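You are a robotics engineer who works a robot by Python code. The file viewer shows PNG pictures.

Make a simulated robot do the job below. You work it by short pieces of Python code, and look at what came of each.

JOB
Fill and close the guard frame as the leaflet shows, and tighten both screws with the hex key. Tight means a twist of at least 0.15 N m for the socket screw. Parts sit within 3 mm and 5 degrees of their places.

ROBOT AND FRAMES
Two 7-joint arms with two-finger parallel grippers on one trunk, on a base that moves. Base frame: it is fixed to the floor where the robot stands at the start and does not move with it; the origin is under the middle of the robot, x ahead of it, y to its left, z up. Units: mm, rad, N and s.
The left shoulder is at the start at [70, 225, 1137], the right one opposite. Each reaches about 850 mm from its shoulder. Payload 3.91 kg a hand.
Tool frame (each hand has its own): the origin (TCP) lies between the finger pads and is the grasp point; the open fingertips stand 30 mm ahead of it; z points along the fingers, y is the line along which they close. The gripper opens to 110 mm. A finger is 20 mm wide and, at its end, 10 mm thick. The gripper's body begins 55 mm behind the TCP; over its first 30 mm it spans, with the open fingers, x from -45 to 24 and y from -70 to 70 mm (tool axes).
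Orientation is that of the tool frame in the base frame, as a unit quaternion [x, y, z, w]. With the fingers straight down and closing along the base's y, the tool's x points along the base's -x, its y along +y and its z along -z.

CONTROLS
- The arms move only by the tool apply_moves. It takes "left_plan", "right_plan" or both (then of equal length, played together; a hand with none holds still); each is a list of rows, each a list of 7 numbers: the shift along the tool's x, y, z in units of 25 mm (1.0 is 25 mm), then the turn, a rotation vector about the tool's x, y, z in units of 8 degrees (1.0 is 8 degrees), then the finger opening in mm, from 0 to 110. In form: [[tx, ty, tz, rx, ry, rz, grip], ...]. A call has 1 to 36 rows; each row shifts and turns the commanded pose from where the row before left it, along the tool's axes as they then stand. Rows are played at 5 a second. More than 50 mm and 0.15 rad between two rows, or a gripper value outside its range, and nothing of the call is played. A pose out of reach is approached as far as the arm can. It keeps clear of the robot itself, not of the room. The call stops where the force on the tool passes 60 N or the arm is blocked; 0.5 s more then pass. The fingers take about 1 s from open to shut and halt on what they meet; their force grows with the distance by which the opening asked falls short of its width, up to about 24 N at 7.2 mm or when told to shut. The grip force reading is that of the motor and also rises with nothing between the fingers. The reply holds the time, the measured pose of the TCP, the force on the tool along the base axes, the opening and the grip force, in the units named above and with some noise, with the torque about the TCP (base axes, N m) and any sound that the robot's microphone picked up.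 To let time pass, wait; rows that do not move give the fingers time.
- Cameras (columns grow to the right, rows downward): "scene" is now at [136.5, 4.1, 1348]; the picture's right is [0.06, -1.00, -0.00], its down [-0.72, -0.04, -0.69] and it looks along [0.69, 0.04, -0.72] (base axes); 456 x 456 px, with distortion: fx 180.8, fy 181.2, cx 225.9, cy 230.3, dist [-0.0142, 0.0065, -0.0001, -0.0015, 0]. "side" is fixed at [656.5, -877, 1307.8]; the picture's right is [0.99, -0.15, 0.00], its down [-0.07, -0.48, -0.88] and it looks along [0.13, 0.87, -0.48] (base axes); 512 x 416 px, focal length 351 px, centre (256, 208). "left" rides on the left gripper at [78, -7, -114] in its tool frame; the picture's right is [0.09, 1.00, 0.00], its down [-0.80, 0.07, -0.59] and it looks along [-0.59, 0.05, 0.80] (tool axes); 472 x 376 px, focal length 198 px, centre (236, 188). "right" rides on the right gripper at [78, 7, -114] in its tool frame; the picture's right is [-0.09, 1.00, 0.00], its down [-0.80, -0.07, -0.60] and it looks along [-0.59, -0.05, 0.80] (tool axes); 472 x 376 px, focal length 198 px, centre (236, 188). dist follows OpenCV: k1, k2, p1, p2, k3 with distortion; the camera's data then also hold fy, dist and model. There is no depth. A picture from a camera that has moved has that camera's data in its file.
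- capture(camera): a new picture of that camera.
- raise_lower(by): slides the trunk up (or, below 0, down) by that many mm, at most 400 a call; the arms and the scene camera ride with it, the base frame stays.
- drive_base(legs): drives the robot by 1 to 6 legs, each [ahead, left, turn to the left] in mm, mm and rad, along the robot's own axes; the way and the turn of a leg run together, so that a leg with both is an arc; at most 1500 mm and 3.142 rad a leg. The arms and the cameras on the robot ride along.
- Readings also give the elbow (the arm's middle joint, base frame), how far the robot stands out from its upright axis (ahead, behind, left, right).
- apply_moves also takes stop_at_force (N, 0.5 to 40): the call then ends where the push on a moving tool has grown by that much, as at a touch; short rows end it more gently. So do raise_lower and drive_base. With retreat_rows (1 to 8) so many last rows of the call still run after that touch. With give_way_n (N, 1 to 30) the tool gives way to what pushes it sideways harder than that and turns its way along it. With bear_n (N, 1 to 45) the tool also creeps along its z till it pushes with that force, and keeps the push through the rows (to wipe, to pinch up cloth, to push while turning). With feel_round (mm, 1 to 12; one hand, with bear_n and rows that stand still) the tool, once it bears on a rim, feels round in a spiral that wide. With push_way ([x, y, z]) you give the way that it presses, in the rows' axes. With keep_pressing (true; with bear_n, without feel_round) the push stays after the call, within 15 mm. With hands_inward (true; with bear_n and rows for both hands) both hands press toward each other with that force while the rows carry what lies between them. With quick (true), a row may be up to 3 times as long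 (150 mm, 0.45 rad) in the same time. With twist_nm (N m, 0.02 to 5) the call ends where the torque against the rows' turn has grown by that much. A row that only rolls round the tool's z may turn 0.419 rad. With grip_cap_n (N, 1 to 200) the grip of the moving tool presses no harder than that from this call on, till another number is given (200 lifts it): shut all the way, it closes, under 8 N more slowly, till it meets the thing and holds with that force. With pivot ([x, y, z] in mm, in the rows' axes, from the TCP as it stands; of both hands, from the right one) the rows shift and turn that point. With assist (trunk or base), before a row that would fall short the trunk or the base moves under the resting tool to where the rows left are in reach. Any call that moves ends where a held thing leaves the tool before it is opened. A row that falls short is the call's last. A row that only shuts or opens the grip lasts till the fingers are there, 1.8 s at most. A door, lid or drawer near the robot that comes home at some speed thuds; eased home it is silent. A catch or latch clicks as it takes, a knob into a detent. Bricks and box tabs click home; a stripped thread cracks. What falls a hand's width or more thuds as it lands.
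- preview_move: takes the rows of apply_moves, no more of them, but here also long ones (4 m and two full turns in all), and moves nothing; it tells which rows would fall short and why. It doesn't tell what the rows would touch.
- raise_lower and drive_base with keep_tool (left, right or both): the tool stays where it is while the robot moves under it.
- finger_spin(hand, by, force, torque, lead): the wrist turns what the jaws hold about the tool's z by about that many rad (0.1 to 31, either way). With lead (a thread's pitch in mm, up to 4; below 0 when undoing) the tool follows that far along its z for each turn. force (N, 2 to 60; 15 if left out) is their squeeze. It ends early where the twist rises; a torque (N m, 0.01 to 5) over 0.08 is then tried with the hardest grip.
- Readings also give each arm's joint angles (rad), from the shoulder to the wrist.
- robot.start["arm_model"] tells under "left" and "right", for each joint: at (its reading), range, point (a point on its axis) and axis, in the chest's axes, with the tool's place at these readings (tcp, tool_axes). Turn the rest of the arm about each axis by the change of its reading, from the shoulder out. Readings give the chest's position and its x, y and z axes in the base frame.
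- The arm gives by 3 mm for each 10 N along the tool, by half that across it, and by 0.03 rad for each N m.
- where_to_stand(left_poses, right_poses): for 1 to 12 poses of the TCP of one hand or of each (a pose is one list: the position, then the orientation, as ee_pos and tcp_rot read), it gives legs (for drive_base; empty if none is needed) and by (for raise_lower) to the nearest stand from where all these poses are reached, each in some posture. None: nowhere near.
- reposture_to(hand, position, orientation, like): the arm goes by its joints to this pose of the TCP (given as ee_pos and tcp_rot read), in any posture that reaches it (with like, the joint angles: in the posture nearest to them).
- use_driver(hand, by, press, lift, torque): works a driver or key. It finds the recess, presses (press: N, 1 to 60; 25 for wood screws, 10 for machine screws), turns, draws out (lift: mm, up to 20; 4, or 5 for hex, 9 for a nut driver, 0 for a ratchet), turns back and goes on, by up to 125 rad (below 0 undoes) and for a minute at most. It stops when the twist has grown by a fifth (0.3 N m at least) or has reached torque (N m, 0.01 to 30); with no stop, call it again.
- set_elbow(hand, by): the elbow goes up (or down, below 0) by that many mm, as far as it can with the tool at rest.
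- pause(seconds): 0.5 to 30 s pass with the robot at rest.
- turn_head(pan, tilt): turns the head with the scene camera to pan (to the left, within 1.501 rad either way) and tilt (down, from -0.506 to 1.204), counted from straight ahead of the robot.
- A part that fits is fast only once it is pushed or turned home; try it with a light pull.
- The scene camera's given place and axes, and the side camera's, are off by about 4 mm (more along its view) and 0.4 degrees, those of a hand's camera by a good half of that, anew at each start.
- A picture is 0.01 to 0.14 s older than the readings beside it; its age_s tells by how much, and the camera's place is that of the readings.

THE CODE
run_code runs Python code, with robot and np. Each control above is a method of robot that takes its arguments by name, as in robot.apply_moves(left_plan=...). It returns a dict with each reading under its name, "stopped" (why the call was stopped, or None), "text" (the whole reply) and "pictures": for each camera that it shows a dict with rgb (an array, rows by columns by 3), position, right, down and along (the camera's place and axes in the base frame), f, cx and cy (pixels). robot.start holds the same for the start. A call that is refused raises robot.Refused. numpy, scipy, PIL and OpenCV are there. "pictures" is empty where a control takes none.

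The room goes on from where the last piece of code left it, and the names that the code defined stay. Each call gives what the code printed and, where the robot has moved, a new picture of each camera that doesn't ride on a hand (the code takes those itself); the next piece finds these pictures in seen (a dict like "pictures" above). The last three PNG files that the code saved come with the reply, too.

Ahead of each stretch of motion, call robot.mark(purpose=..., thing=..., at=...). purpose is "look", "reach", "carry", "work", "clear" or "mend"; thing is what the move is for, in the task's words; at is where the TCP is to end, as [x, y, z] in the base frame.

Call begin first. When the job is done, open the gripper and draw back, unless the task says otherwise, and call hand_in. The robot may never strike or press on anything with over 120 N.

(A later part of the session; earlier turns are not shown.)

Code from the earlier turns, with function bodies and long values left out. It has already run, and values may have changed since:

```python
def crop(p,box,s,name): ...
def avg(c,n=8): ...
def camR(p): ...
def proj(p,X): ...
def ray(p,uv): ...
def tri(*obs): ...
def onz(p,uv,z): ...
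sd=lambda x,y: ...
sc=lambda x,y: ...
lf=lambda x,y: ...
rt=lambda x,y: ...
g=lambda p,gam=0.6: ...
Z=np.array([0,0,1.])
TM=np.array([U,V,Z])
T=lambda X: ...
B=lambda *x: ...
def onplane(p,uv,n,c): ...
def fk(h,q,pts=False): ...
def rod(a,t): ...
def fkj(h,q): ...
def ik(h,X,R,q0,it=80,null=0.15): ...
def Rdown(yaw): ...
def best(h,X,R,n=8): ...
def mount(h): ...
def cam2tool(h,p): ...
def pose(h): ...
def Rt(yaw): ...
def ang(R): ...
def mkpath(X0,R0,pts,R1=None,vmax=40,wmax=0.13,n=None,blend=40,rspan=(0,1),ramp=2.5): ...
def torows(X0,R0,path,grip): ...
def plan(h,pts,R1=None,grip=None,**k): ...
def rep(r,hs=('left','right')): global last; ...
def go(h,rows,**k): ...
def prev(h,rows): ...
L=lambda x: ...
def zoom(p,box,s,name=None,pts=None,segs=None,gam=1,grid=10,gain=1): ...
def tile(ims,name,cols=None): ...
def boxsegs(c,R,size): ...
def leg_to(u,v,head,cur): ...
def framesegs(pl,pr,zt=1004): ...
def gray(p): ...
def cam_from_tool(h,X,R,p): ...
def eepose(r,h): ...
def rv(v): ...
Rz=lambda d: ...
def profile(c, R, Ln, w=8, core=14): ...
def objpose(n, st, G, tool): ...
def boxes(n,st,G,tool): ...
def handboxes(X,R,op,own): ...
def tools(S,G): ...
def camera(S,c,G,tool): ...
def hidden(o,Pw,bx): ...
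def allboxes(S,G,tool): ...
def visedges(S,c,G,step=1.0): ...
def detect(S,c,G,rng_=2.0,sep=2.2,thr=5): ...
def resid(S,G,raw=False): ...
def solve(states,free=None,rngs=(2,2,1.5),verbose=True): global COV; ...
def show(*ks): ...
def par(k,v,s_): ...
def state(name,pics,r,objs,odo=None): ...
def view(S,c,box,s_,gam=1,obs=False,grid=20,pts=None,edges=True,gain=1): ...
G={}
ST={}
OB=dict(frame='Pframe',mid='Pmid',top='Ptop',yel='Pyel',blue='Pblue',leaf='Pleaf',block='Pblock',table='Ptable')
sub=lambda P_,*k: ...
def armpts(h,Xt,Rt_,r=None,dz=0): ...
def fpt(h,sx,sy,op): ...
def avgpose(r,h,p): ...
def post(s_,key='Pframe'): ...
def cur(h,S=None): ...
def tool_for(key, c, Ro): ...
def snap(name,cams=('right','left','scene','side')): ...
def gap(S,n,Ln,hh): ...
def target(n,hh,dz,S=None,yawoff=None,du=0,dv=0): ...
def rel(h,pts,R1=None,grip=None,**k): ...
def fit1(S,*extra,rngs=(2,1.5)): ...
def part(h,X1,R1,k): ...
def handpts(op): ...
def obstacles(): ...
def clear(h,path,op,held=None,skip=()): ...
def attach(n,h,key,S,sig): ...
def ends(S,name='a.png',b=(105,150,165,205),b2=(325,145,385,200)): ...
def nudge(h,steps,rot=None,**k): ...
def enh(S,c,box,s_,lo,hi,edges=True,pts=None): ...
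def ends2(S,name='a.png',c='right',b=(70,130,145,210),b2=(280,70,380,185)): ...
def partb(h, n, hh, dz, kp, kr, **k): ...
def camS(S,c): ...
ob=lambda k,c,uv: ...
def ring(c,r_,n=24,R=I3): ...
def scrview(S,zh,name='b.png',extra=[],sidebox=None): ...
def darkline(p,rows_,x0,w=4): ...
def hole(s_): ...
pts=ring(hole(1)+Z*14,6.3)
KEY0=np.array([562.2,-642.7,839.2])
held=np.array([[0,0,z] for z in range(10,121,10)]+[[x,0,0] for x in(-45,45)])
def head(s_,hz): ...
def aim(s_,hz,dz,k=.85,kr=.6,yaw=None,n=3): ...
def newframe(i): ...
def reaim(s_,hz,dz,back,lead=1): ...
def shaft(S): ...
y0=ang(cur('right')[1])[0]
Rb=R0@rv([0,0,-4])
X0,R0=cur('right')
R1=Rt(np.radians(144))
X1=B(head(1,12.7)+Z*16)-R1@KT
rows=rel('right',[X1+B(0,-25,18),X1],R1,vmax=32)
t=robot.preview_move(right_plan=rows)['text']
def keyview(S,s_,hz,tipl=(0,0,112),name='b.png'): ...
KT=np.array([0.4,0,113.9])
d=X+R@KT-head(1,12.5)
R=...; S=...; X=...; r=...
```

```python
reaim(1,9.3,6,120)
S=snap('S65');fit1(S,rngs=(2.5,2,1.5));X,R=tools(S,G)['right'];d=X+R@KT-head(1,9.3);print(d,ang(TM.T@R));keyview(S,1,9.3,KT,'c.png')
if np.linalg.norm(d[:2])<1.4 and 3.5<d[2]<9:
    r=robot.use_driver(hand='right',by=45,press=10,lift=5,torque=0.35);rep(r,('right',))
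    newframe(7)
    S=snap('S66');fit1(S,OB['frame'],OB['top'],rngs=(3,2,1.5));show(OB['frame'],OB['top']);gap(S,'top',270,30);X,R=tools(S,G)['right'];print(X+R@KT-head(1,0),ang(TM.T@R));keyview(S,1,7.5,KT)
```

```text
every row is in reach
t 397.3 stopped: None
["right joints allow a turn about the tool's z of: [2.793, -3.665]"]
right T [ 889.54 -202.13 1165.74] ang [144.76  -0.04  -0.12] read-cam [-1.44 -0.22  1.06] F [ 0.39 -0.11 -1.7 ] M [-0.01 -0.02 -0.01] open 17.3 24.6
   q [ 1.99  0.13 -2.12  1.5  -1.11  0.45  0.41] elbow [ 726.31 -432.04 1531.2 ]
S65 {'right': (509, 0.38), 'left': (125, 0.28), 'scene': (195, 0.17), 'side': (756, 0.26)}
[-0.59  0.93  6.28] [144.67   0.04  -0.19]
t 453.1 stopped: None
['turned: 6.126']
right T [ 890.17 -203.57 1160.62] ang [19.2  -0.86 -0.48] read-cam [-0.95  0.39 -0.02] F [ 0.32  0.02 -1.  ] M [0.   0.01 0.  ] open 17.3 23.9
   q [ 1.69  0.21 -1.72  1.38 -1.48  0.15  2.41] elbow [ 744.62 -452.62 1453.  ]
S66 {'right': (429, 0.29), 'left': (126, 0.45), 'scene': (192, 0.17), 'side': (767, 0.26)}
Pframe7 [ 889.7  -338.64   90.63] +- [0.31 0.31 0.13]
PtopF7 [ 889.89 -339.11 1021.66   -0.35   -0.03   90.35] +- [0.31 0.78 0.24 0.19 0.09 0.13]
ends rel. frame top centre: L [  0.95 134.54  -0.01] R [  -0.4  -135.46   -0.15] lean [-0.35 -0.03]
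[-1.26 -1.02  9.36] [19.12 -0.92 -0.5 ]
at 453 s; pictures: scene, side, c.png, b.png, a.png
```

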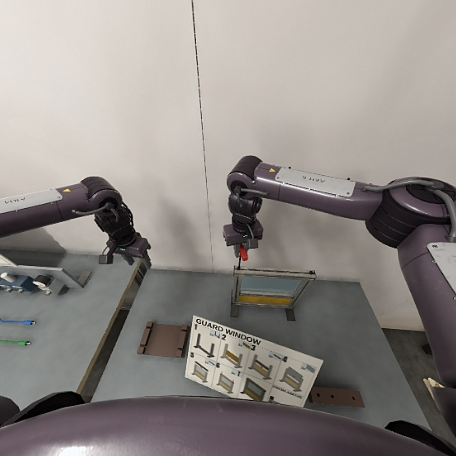

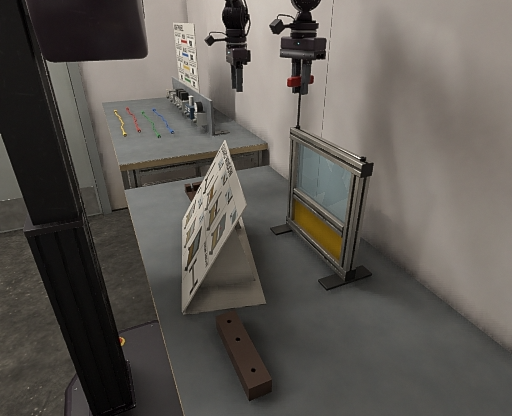

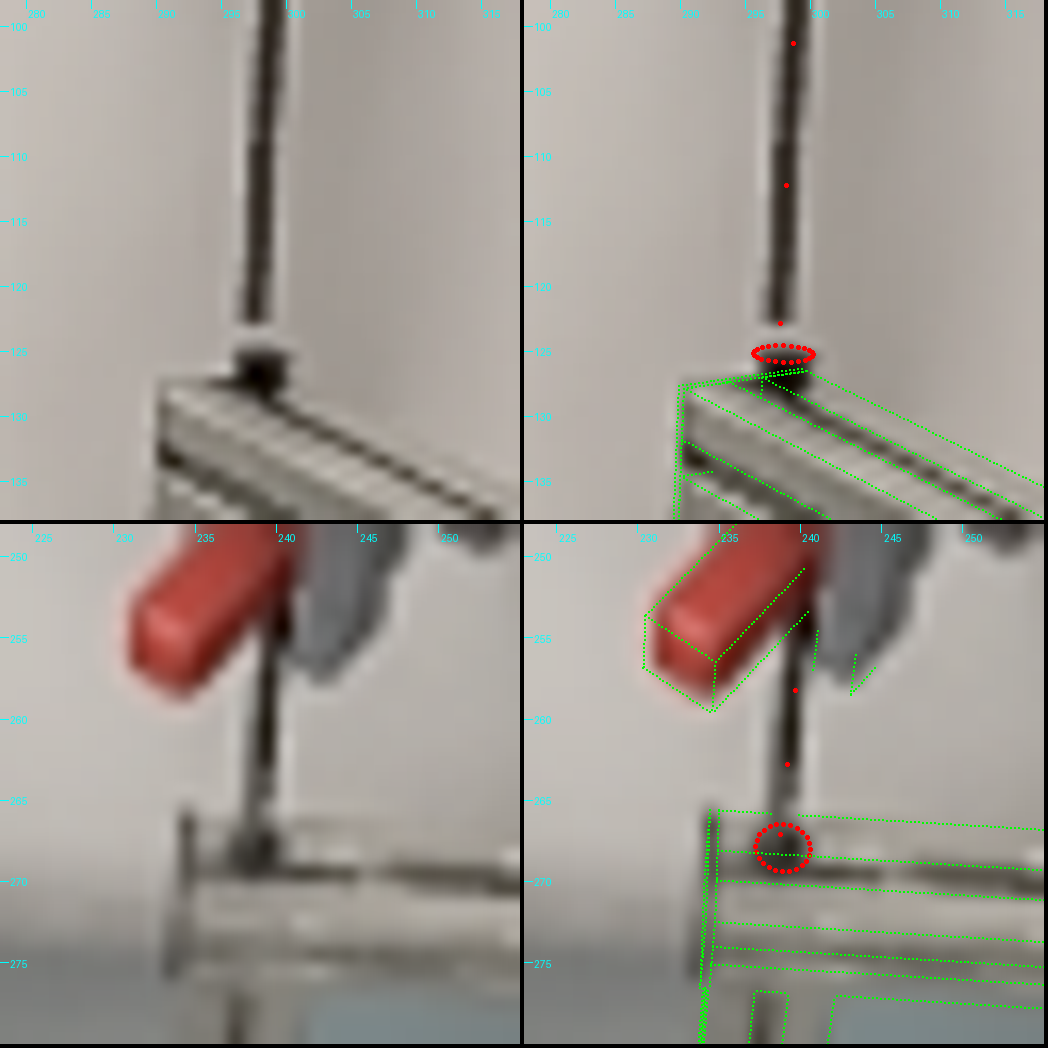

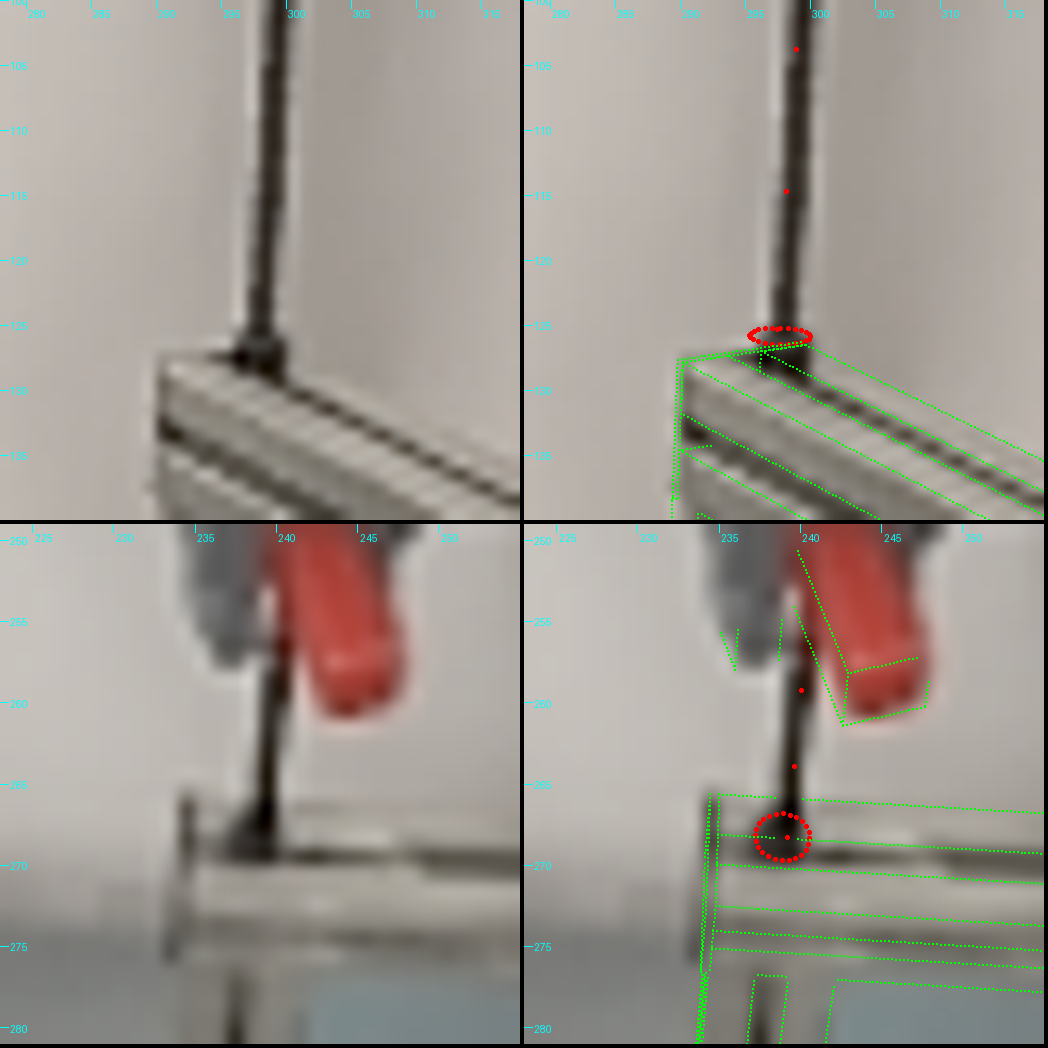

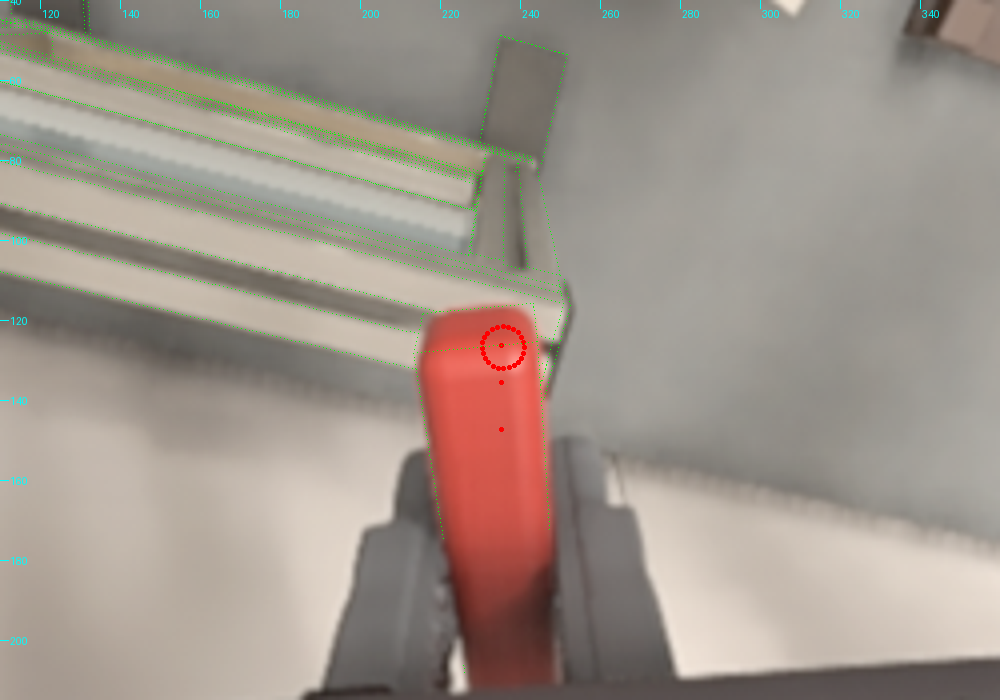

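```python
_h=head
head=lambda s_,hz:_h(s_,hz)+[.5,-.6,0]
reaim(1,7.7,6,120)
head=_h
S=snap('S67');solve([ST['S66'],S],[k+c for k in('S66','S67') for c in('left','right','scene')]+[OB['frame'],OB['top']],(2.5,2,1.5));X,R=tools(S,G)['right'];d=X+R@KT-head(1,7.7);print(d,ang(TM.T@R));keyview(S,1,7.7,KT,'c.png')
if np.linalg.norm(d[:2])<1.4 and 3.5<d[2]<9:
    r=robot.use_driver(hand='right',by=20,press=10,lift=5,torque=0.35);rep(r,('right',))
    newframe(8)
    S=snap('S68');fit1(S,OB['frame'],OB['top'],rngs=(3,2,1.5));show(OB['frame'],OB['top']);gap(S,'top',270,30);X,R=tools(S,G)['right'];print(X+R@KT-head(1,0),ang(TM.T@R));keyview(S,1,7.5,KT)
```

```text
every row is in reach
t 455.1 stopped: None
["right joints allow a turn about the tool's z of: [2.618, -3.84]"]
right T [ 888.37 -205.92 1164.46] ang [138.92   0.14   0.09] read-cam [-0.8   2.37 -0.36] F [ 0.14  0.89 -1.1 ] M [-0.01 -0.01  0.  ] open 17.3 23.6
   q [ 2.01  0.14 -2.15  1.52 -1.07  0.45  0.53] elbow [ 723.46 -431.47 1535.2 ]
S66 {'right': (420, 0.3), 'left': (126, 0.44), 'scene': (194, 0.17), 'side': (765, 0.26)}
S67 {'right': (483, 0.34), 'left': (128, 0.35), 'scene': (197, 0.17), 'side': (761, 0.26)}
[-0.48 -0.61  5.79] [138.83   0.18   0.15]
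t 493.3 stopped: the twist has grown
['turned: 0.349', 'stopped: the twist has grown']
right T [ 890.61 -203.63 1154.6 ] ang [-129.02    0.33    0.09] read-cam [-0.41  0.6   0.3 ] F [-1.31  0.15 -1.2 ] M [0.02 0.06 0.01] open 17.5 23.8
   q [ 1.89  0.17 -2.01  1.47 -1.22  0.34 -1.16] elbow [ 735.04 -440.66 1502.4 ]
S68 {'right': (351, 0.33), 'left': (130, 0.43), 'scene': (192, 0.18), 'side': (754, 0.25)}
Pframe8 [ 889.61 -339.21   90.47] +- [0.28 0.35 0.09]
PtopF8 [ 889.97 -338.24 1021.69   -0.36   -0.07   90.61] +- [0.31 0.48 0.22 0.2  0.09 0.18]
ends rel. frame top centre: L [  0.11 135.99   0.12] R [   0.8  -134.01   -0.23] lean [-0.36 -0.08]
[2.19 1.68 4.6 ] [-129.15    0.25    0.11]
at 493 s; pictures: scene, side, c.png, b.png, a.png
```

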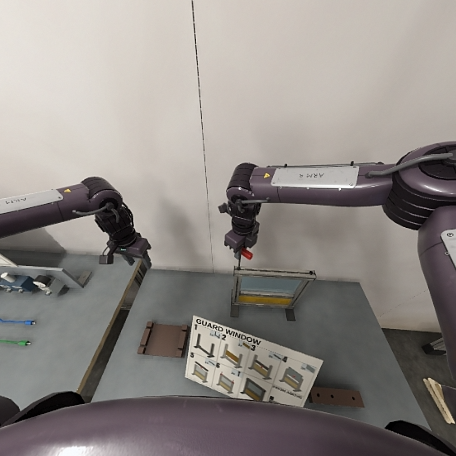

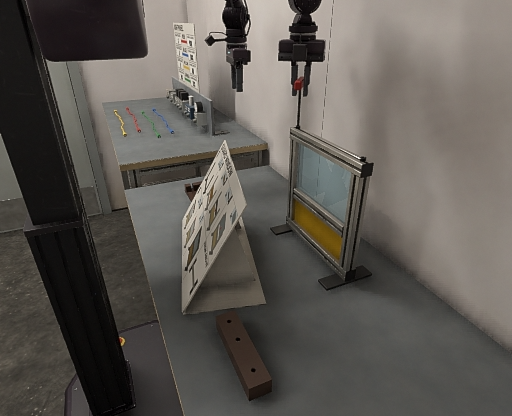

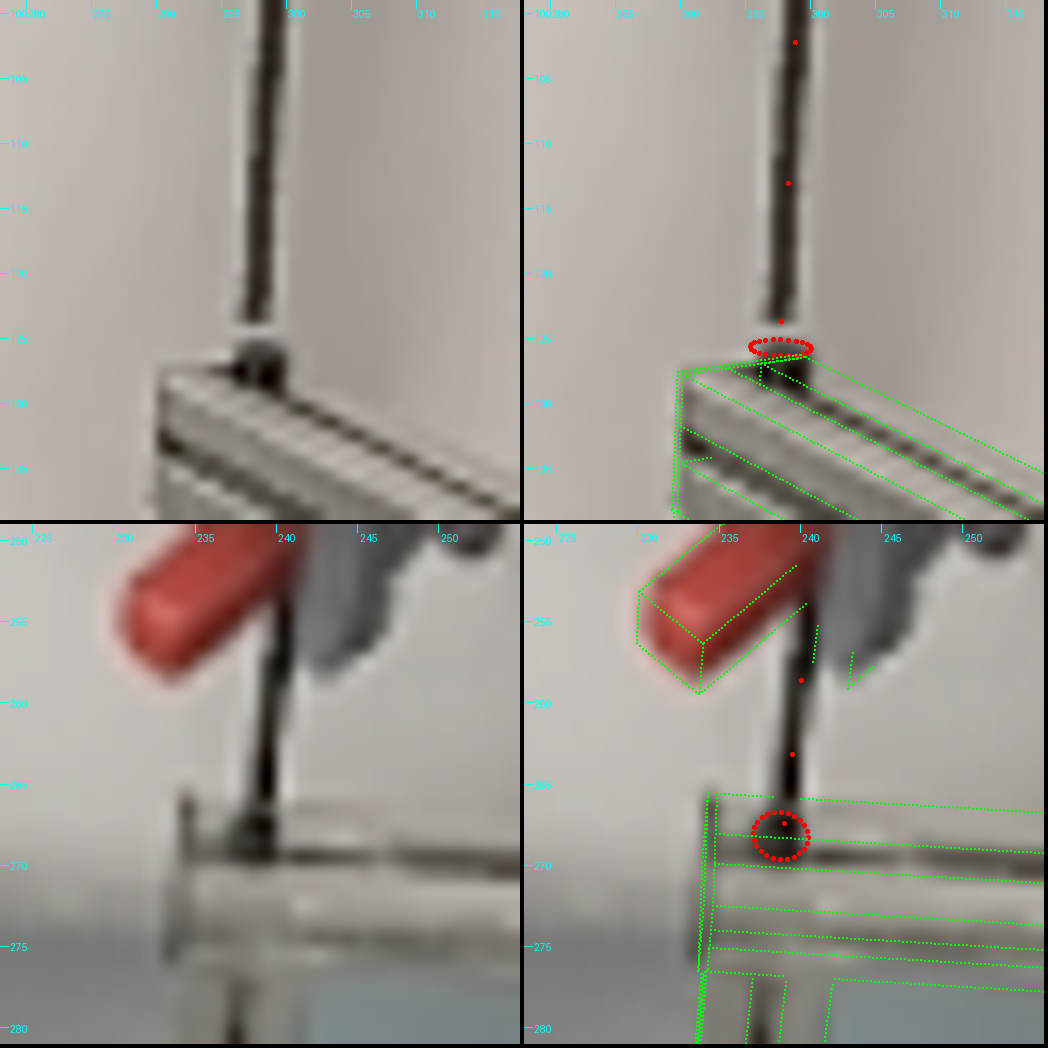

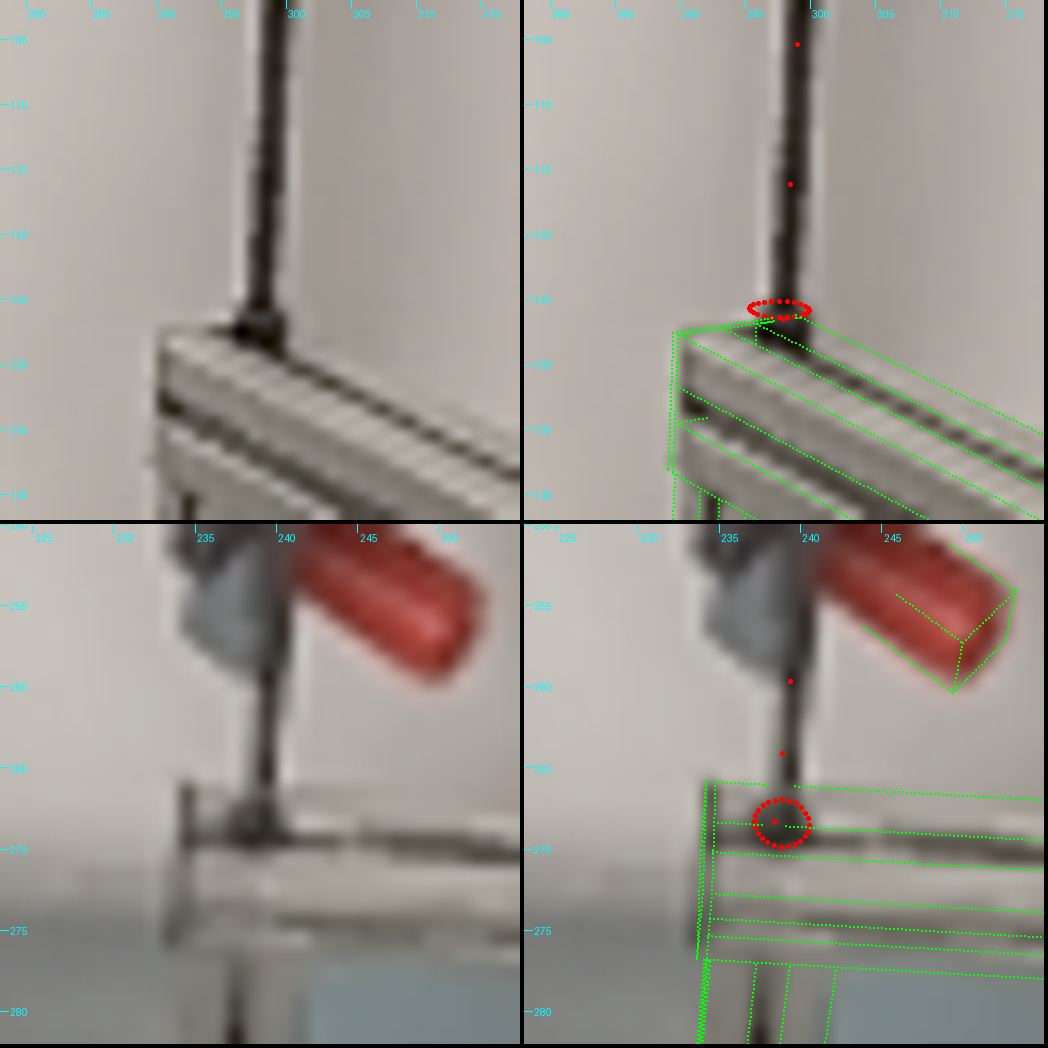

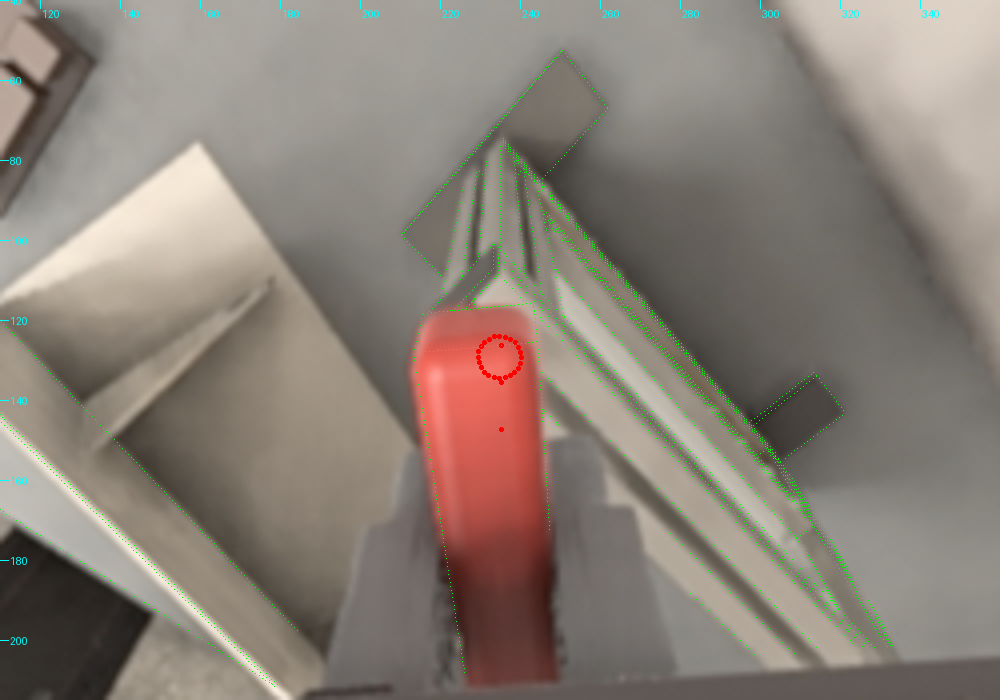

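```python
r=go('right',[[0,0,0.03,0,0,0.2,0]]+[[0,0,0,0,0,0.2,0]]*17,twist_nm=0.3)
S=snap('S69');fit1(S);X0,R0=cur('right');Rb=R0@rv([0,0,-4])
pa=[(X0+B(-.5,0,0),Rb)]+[(X0+Z*d,Rb) for d in(3,9,20,34)]
X1=B(KEY0+Z*50);RK=Rt(np.pi)
pb=mkpath(*pa[-1],[X0+B(-70,-60,50),B(730,-560,1130),X1+B(12,0,70),X1],RK,blend=60,vmax=40,ramp=2,rspan=(0,.7))
print(len(pa+pb));clear('right',pb,18,held[:-3],skip=('key',));print(robot.preview_move(right_plan=torows(X0,R0,pa+pb+[(B(KEY0),RK)],0))['text'])
```

```text
t 494.3 stopped: stopped in row 4 (right hand): the torque grew by the amount asked; the commanded pose is now the measured one
["right joints allow a turn about the tool's z of: [4.189, -2.269]", 'stopped in row 4 (right hand): the torque grew by the amount asked; the commanded pose is now the measured one']
right T [ 889.34 -203.68 1156.01] ang [-131.47    0.35    0.15] read-cam [ 0.52  0.54 -1.01] F [-0.36  0.2  -1.2 ] M [-0.01  0.05  0.04] open 17.5 23.8
   q [ 1.88  0.17 -2.    1.46 -1.22  0.33 -1.13] elbow [ 733.33 -441.23 1501.  ]
S69 {'right': (353, 0.31), 'left': (129, 0.32), 'scene': (196, 0.18), 'side': (756, 0.25)}
25
hand {'postL': (74, 0), 'postR': (118, 7), 'leaf': (99, 16), 'wall': (99, 0), 'yel': (46, 0), 'scr2': (32, 0)} arm {} q [ 0.97  1.61 -2.12  1.84 -0.43 -0.22 -1.49] 0.02
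every row is in reach
at 494 s; pictures: scene, side
```

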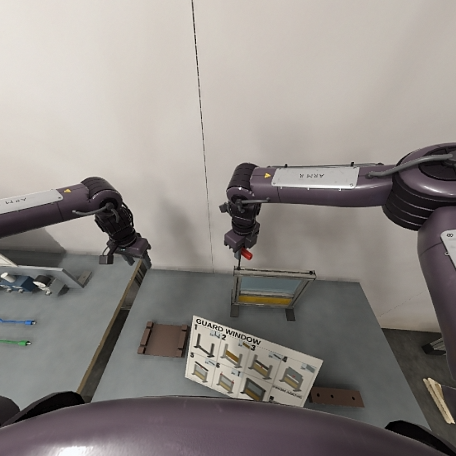

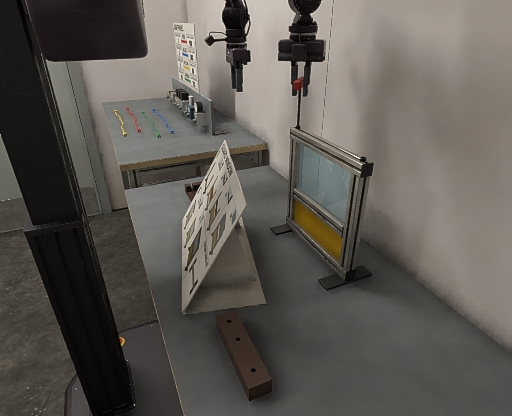

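```python
robot.mark(purpose='carry',thing='hex key',at=L(B(KEY0)))
r=go('right',torows(X0,R0,pa+pb,0))
S=snap('S70');fit1(S,rngs=(3,2,1.5))
X,R=tools(S,G)['right']
print(T(X),ang(R),T(X+R@KT),KT)
import inspect
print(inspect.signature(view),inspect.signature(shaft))
```

```text
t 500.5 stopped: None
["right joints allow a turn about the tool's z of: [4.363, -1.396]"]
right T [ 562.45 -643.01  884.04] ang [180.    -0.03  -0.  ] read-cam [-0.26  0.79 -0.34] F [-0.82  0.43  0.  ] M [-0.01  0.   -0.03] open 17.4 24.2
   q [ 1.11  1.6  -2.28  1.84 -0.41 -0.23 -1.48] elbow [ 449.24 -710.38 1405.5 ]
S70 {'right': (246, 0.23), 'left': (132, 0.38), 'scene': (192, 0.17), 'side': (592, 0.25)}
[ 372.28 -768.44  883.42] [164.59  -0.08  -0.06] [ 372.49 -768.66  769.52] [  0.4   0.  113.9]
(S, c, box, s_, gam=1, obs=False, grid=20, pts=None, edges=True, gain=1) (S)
at 501 s; pictures: scene, side
```

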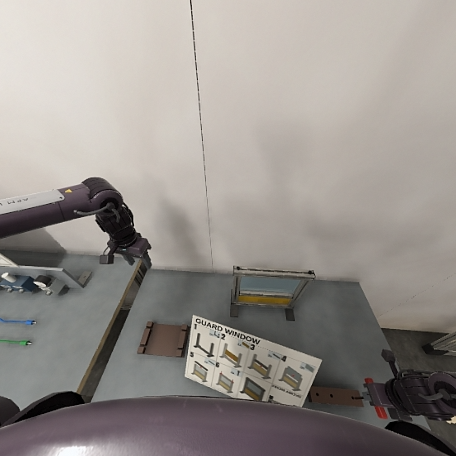

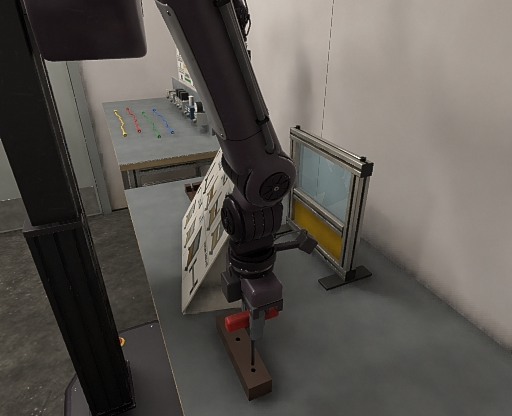

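```python
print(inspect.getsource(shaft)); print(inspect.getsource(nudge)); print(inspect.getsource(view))
print(X,X+R@KT)
try: print(shaft(S))
except Exception as e: print(e)
tip=X+R@KT
H=np.array([562.1,-642.5,752.2])
pts=[X+R@(KT*k) for k in (0.5,0.75,1.0)]+[H]
for c in ('side','right','scene'):
    print(c,proj(camS(S,c),np.array(pts)) if True else 0)
```

```text
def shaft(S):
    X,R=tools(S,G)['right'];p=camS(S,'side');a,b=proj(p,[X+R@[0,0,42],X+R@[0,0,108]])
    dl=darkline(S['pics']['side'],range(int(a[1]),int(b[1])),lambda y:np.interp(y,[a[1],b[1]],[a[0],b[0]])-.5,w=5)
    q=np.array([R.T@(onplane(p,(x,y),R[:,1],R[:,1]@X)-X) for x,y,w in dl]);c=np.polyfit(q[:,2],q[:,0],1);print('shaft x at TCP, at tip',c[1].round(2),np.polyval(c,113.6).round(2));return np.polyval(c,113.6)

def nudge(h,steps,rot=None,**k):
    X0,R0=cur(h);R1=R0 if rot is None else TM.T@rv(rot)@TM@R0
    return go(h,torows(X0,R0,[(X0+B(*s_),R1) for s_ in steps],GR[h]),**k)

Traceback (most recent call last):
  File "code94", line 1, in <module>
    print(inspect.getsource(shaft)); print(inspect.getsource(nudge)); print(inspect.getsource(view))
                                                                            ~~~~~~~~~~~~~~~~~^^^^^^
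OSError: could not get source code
at 501 s; pictures: none, as the robot has not moved
```

```python
print(X,X+R@KT)
print(shaft(S))
H=np.array([562.1,-642.5,752.2])
pts=[X+R@(KT*k) for k in (0.5,0.75,1.0)]+[H]
for c in ('side','right','scene'):
    print(c,proj(camS(S,c),np.array(pts)))
a=view(S,'side',(228,335,278,385),14,gam=0.6,pts=np.array(pts),edges=False)
a0=view(S,'side',(228,335,278,385),14,gam=0.6,edges=False)
pr=proj(camS(S,'right'),np.array(pts))[2]
bx=(int(pr[0])-35,int(pr[1])-35,int(pr[0])+35,int(pr[1])+35)
b=view(S,'right',bx,10,gam=0.6,pts=np.array(pts),edges=False)
b0=view(S,'right',bx,10,gam=0.6,edges=False)
tile([a0,a,b0,b],'k70.png',2)
```

```text
[ 562.23 -642.64  883.42] [ 562.5  -642.8   769.52]
shaft x at TCP, at tip -2.58 0.75
0.7519535864699369
side [[253.26 341.17]
 [253.43 352.69]
 [253.59 363.7 ]
 [253.39 370.11]]
right [[235.26 147.37]
 [235.27 135.67]
 [235.27 126.27]
 [235.05 121.78]]
scene [[364.34 397.21]
 [359.66 397.4 ]
 [355.28 397.58]
 [352.71 397.84]]
at 501 s; pictures: k70.png
```

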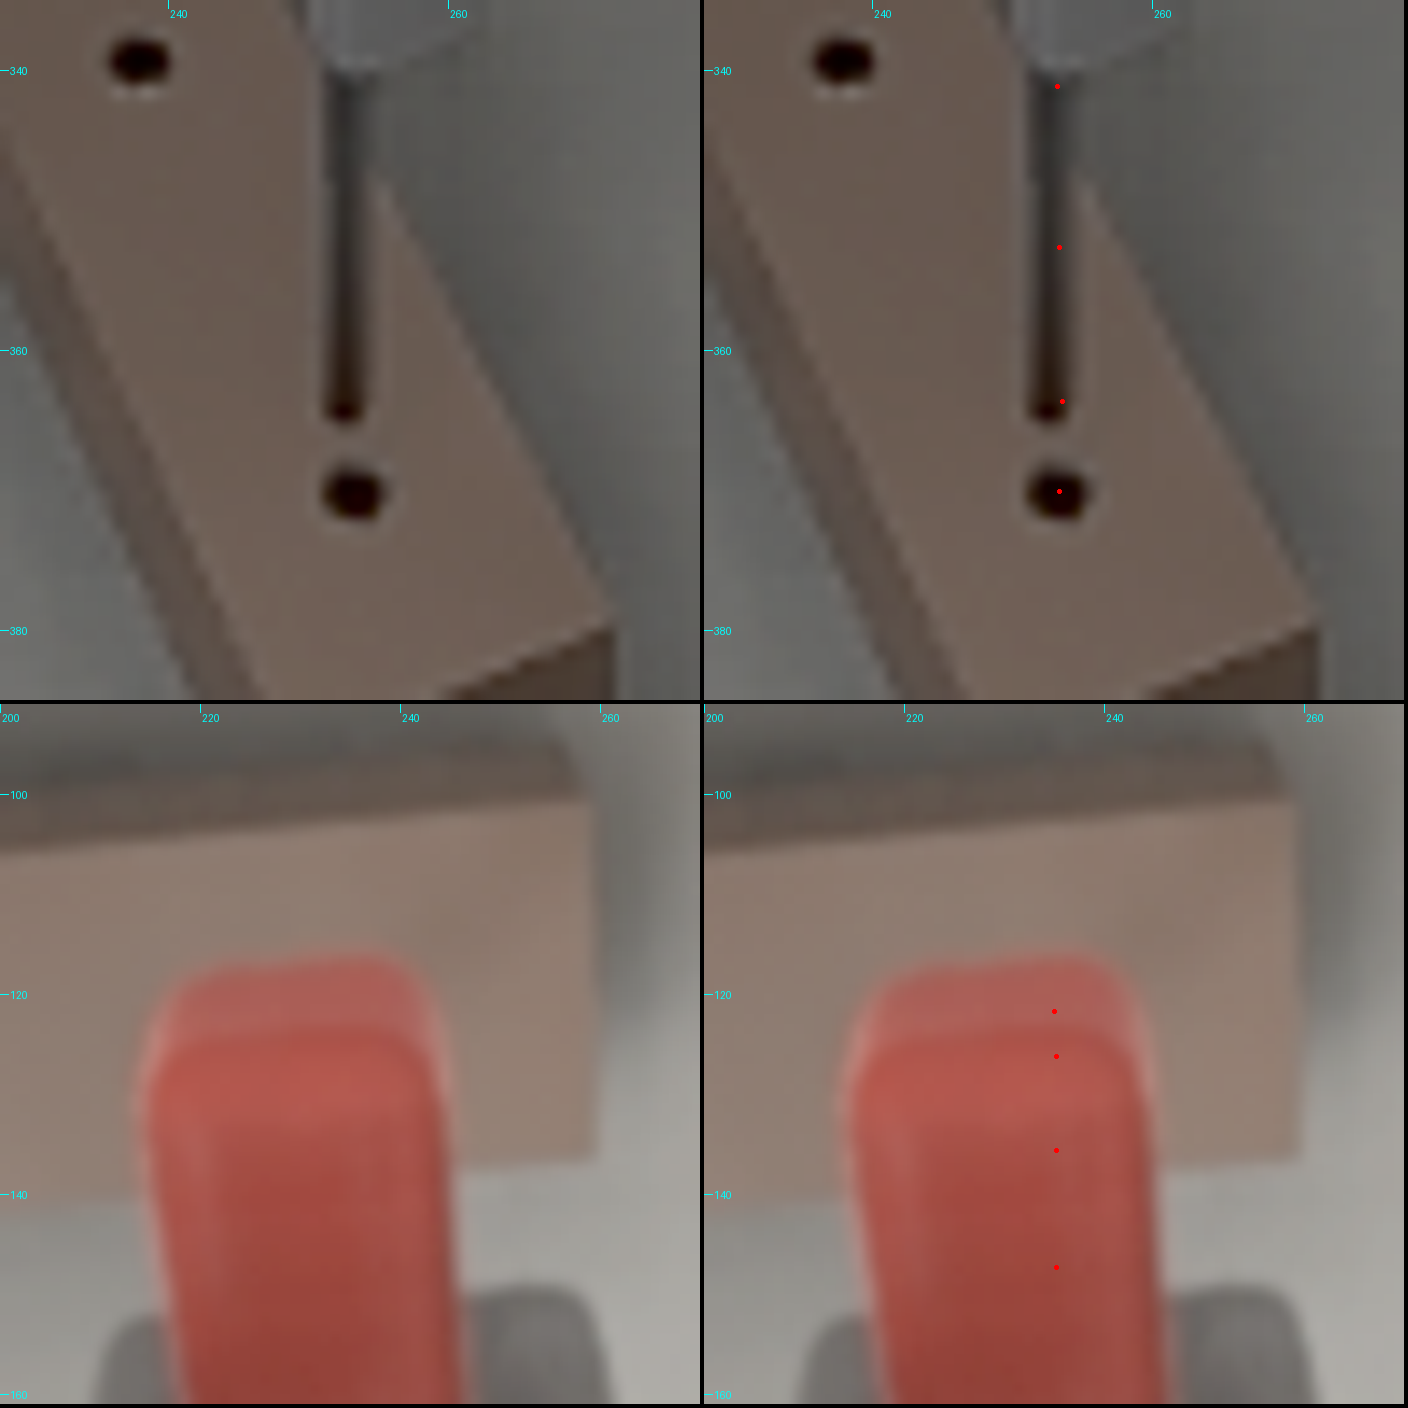

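```python
im=S['pics']['side']['rgb'].astype(float) if isinstance(S['pics']['side'],dict) else S['pics']['side']
g=im.mean(2)
def cen(y,x0,x1):
    row=g[y,x0:x1];bg=np.linspace(row[0],row[-1],len(row));d=np.clip(bg-row,0,None)
    return (d*(np.arange(x0,x1)+.5)).sum()/d.sum(), d.sum()
for y in range(350,374): 
    print(y,np.round(cen(y,249,257),2))
pr=proj(camS(S,'scene'),np.array(pts))[2]
bx=(int(pr[0])-20,int(pr[1])-20,int(pr[0])+25,int(pr[1])+20)
tile([view(S,'scene',bx,16,gam=0.6,edges=False),view(S,'scene',bx,16,gam=0.6,pts=np.array(pts),edges=False)],'k70b.png',2)
```

```text
350 [252.88  76.67]
351 [252.96  90.9 ]
352 [252.86  84.  ]
353 [252.84  88.33]
354 [252.84  86.67]
355 [252.84  88.33]
356 [252.86  91.67]
357 [252.86  96.67]
358 [252.83  97.19]
359 [252.84 103.33]
360 [252.81 106.  ]
361 [252.82 111.33]
362 [252.77 110.33]
363 [252.75 120.67]
364 [252.56 116.  ]
365 [252.84  33.95]
366 [255.36   1.67]
367 [253.3    8.33]
368 [253.02  82.33]
369 [253.31 197.33]
370 [253.37 225.  ]
371 [253.33 173.38]
372 [254.07  16.57]
code96:5: RuntimeWarning: invalid value encountered in scalar divide
  return (d*(np.arange(x0,x1)+.5)).sum()/d.sum(), d.sum()
373 [nan  0.]
at 501 s; pictures: k70b.png
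```

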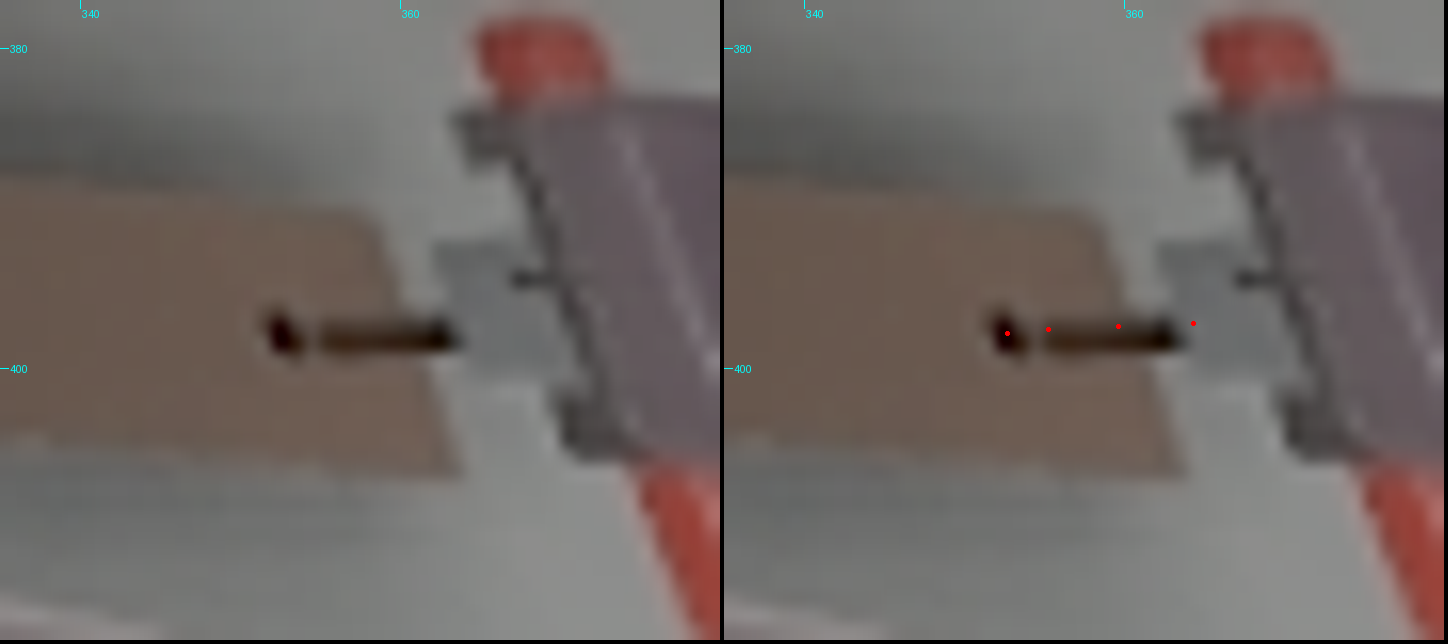

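```python
r=nudge('right',[(1.2,0.2,-8),(1.2,0.2,-14),(1.2,0.2,-18),(1.2,0.2,-22),(1.2,0.2,-27),(1.2,0.2,-32),(1.2,0.2,-37),(1.2,0.2,-41),(1.2,0.2,-43.5),(1.2,0.2,-45)],stop_at_force=4)
S=snap('S71');fit1(S,rngs=(3,2,1.5))
X,R=tools(S,G)['right'];print(X,X+R@KT)
tile([view(S,'side',(215,300,295,400),8,gam=0.6,edges=False)],'k71.png',1)
```

```text
t 503.2 stopped: None
["right joints allow a turn about the tool's z of: [4.363, -1.571]"]
right T [ 566.11 -644.4   841.88] ang [-179.97   -0.04    0.19] read-cam [-0.26  1.89 -0.38] F [-2.06  1.19 -0.6 ] M [ 0.09  0.12 -0.02] open 17.4 24.3
   q [ 0.87  1.44 -2.15  1.7  -0.3  -0.2  -1.43] elbow [ 485.18 -705.62 1376.1 ]
S71 {'right': (215, 0.28), 'left': (133, 0.41), 'scene': (190, 0.16), 'side': (601, 0.26)}
[ 564.96 -643.44  841.73] [ 565.12 -643.21  727.83]
at 503 s; pictures: scene, side, k71.png
```

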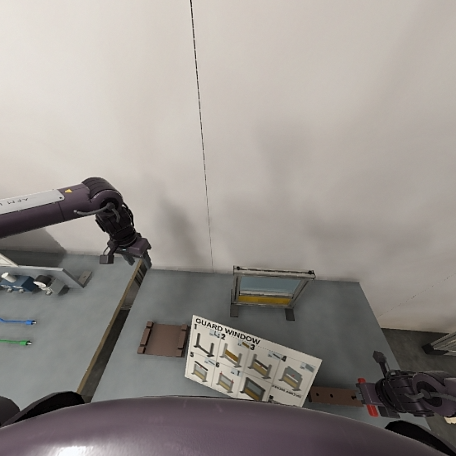

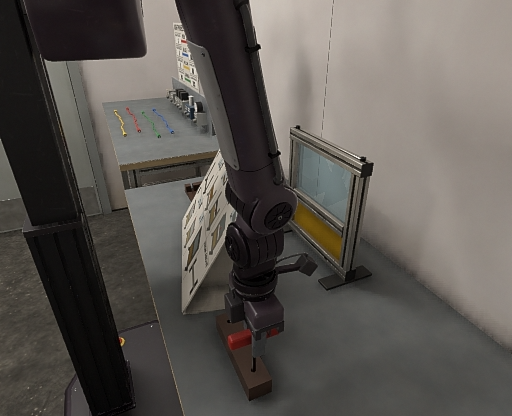

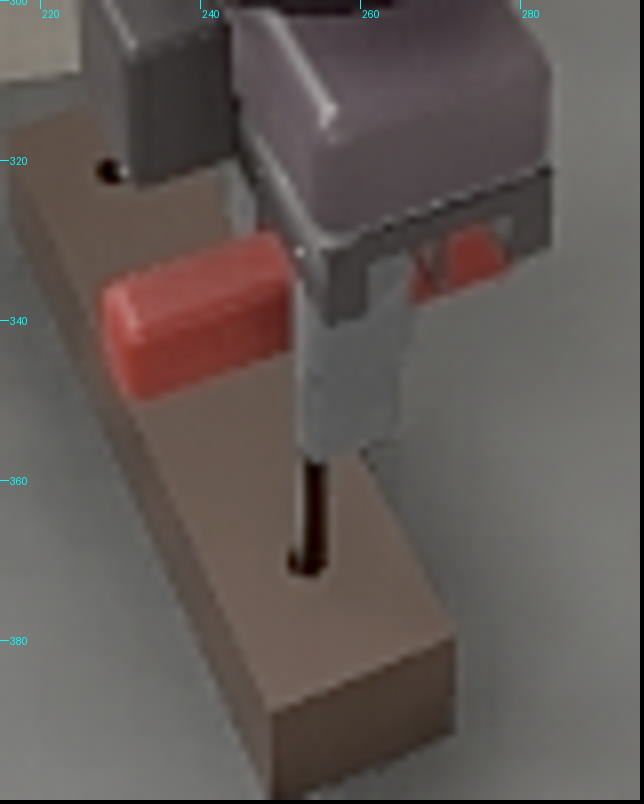

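```python
r=nudge('right',[(-1.2,0.6,-1.5),(-1.8,0.8,-3.0)],stop_at_force=4)
S=snap('S72');fit1(S,rngs=(3,2,1.5))
X,R=tools(S,G)['right'];print(X,X+R@KT)
```

```text
t 503.9 stopped: None
["right joints allow a turn about the tool's z of: [4.363, -1.571]"]
right T [ 565.54 -641.73  838.27] ang [-179.92   -0.12    0.01] read-cam [-0.43 -0.78 -0.67] F [-0.36  0.2   0.  ] M [ 0.    0.08 -0.01] open 17.4 23.9
   q [ 0.86  1.43 -2.15  1.69 -0.29 -0.2  -1.42] elbow [ 492.14 -703.69 1371.7 ]
S72 {'right': (245, 0.18), 'left': (132, 0.41), 'scene': (190, 0.17), 'side': (601, 0.26)}
[ 564.93 -642.28  837.53] [ 565.   -642.57  723.63]
at 504 s; pictures: scene, side
```

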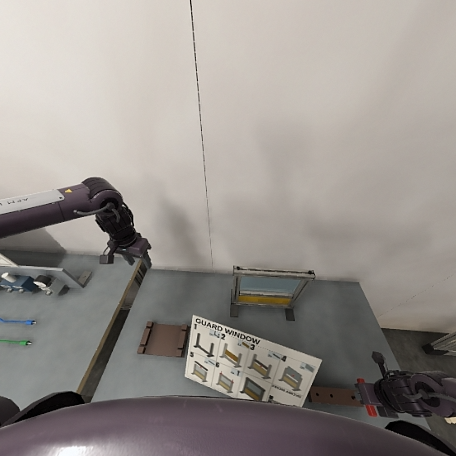

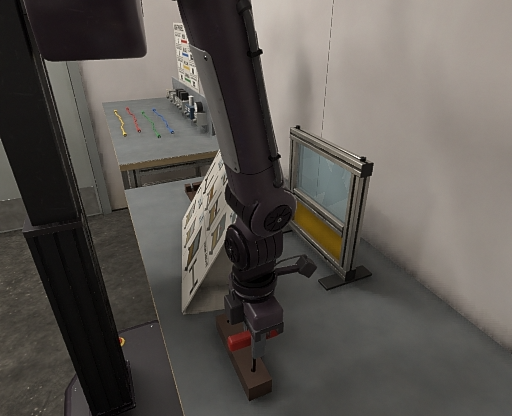

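```python
X0,R0=cur('right')
path=[(X0,R0)]+[(X0+B(0,dv,dz),R0) for dv,dz in [(0,8),(0,24),(0,46),(-2,70),(-6,92),(-10,108),(-12,116)]]
rows=torows(X0,R0,path,56)
clear('right',path,56,None,('key',))
prev('right',rows)
```

```text
hand {'leaf': (104, 0)} arm {} q [ 0.67  1.8  -1.69  2.   -0.57 -0.19 -1.48] 0.49
every row is in reach
at 504 s; pictures: scene, side
```

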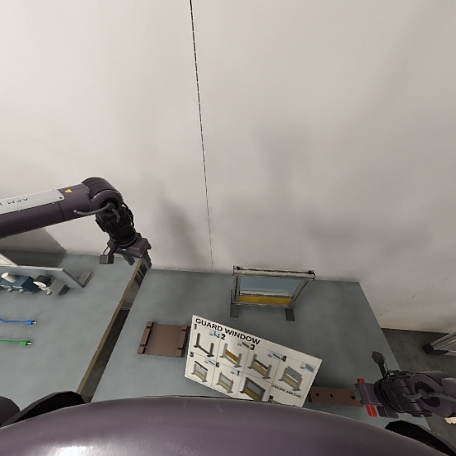

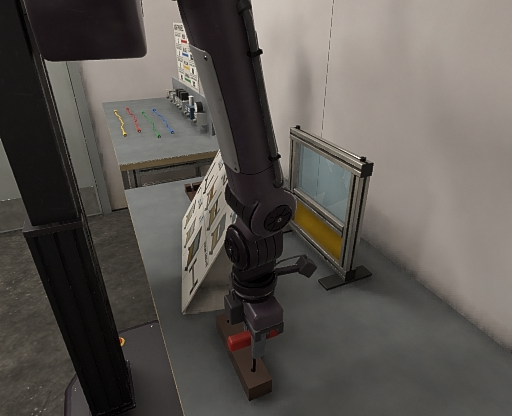

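```python
robot.mark(purpose='clear',thing='hex key',at=L(path[-1][0]))
r=go('right',rows)
print(r['text'][-400:])
OB['key']='Pkey'
S=snap('S73');fit1(S,rngs=(3,2,1.5))
try: gap(S,'top',270,30)
except Exception as e: print(e)
tile([view(S,'side',(275,115,385,295),5,gam=0.8,edges=False),view(S,'side',(275,115,385,295),5,gam=0.8,edges=True),
      view(S,'side',(205,290,295,410),6,gam=0.7,edges=False)],'fin1.png',3)
tile([view(S,'scene',(125,250,385,420),5,gam=0.8,edges=False)],'fin2.png',1)
from PIL import Image
tile([Image.fromarray(np.asarray(S['pics'][c]['rgb']).astype(np.uint8)).resize((944,752)) for c in ('left','right')],'fin3.png',2)
```

```text
t 506.5 stopped: None
["right joints allow a turn about the tool's z of: [4.887, -1.396]"]
right T [ 562.37 -653.49  955.8 ] ang [-179.94    0.45    0.1 ] read-cam [ 0.62 -1.29 -0.5 ] F [0.15 0.17 0.1 ] M [ 0.03 -0.02 -0.02] open 56.7 0.0
   q [ 0.96  1.85 -1.94  2.02 -0.61 -0.21 -1.54] elbow [ 392.1  -704.36 1450.7 ]
, -1.536]
right_elbow: [564.4, -575.6, 1450.7]
right joints allow a turn about the tool's z of: [4.887, -1.396]
trunk travel left (down, up): [-915.0, 25.0]
robot x, y, heading: [414.0, -78.9, 0.274]
stands out: [527.0, 265.0, 548.0, 580.0]
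chest position: [415.1, -79.0, 1419.0]
chest axes: [[0.9626, 0.2708, -0.0026], [-0.2708, 0.9626, 0.0005], [0.0027, 0.0002, 1.0]]
head pan, tilt: [0.061, 0.805]
S73 {'right': (197, 0.36), 'left': (131, 0.3), 'scene': (197, 0.17), 'side': (549, 0.25)}
ends rel. frame top centre: L [  0.11 135.99   0.12] R [   0.8  -134.01   -0.23] lean [-0.36 -0.08]
at 506 s; pictures: scene, side, fin1.png, fin2.png, fin3.png
```

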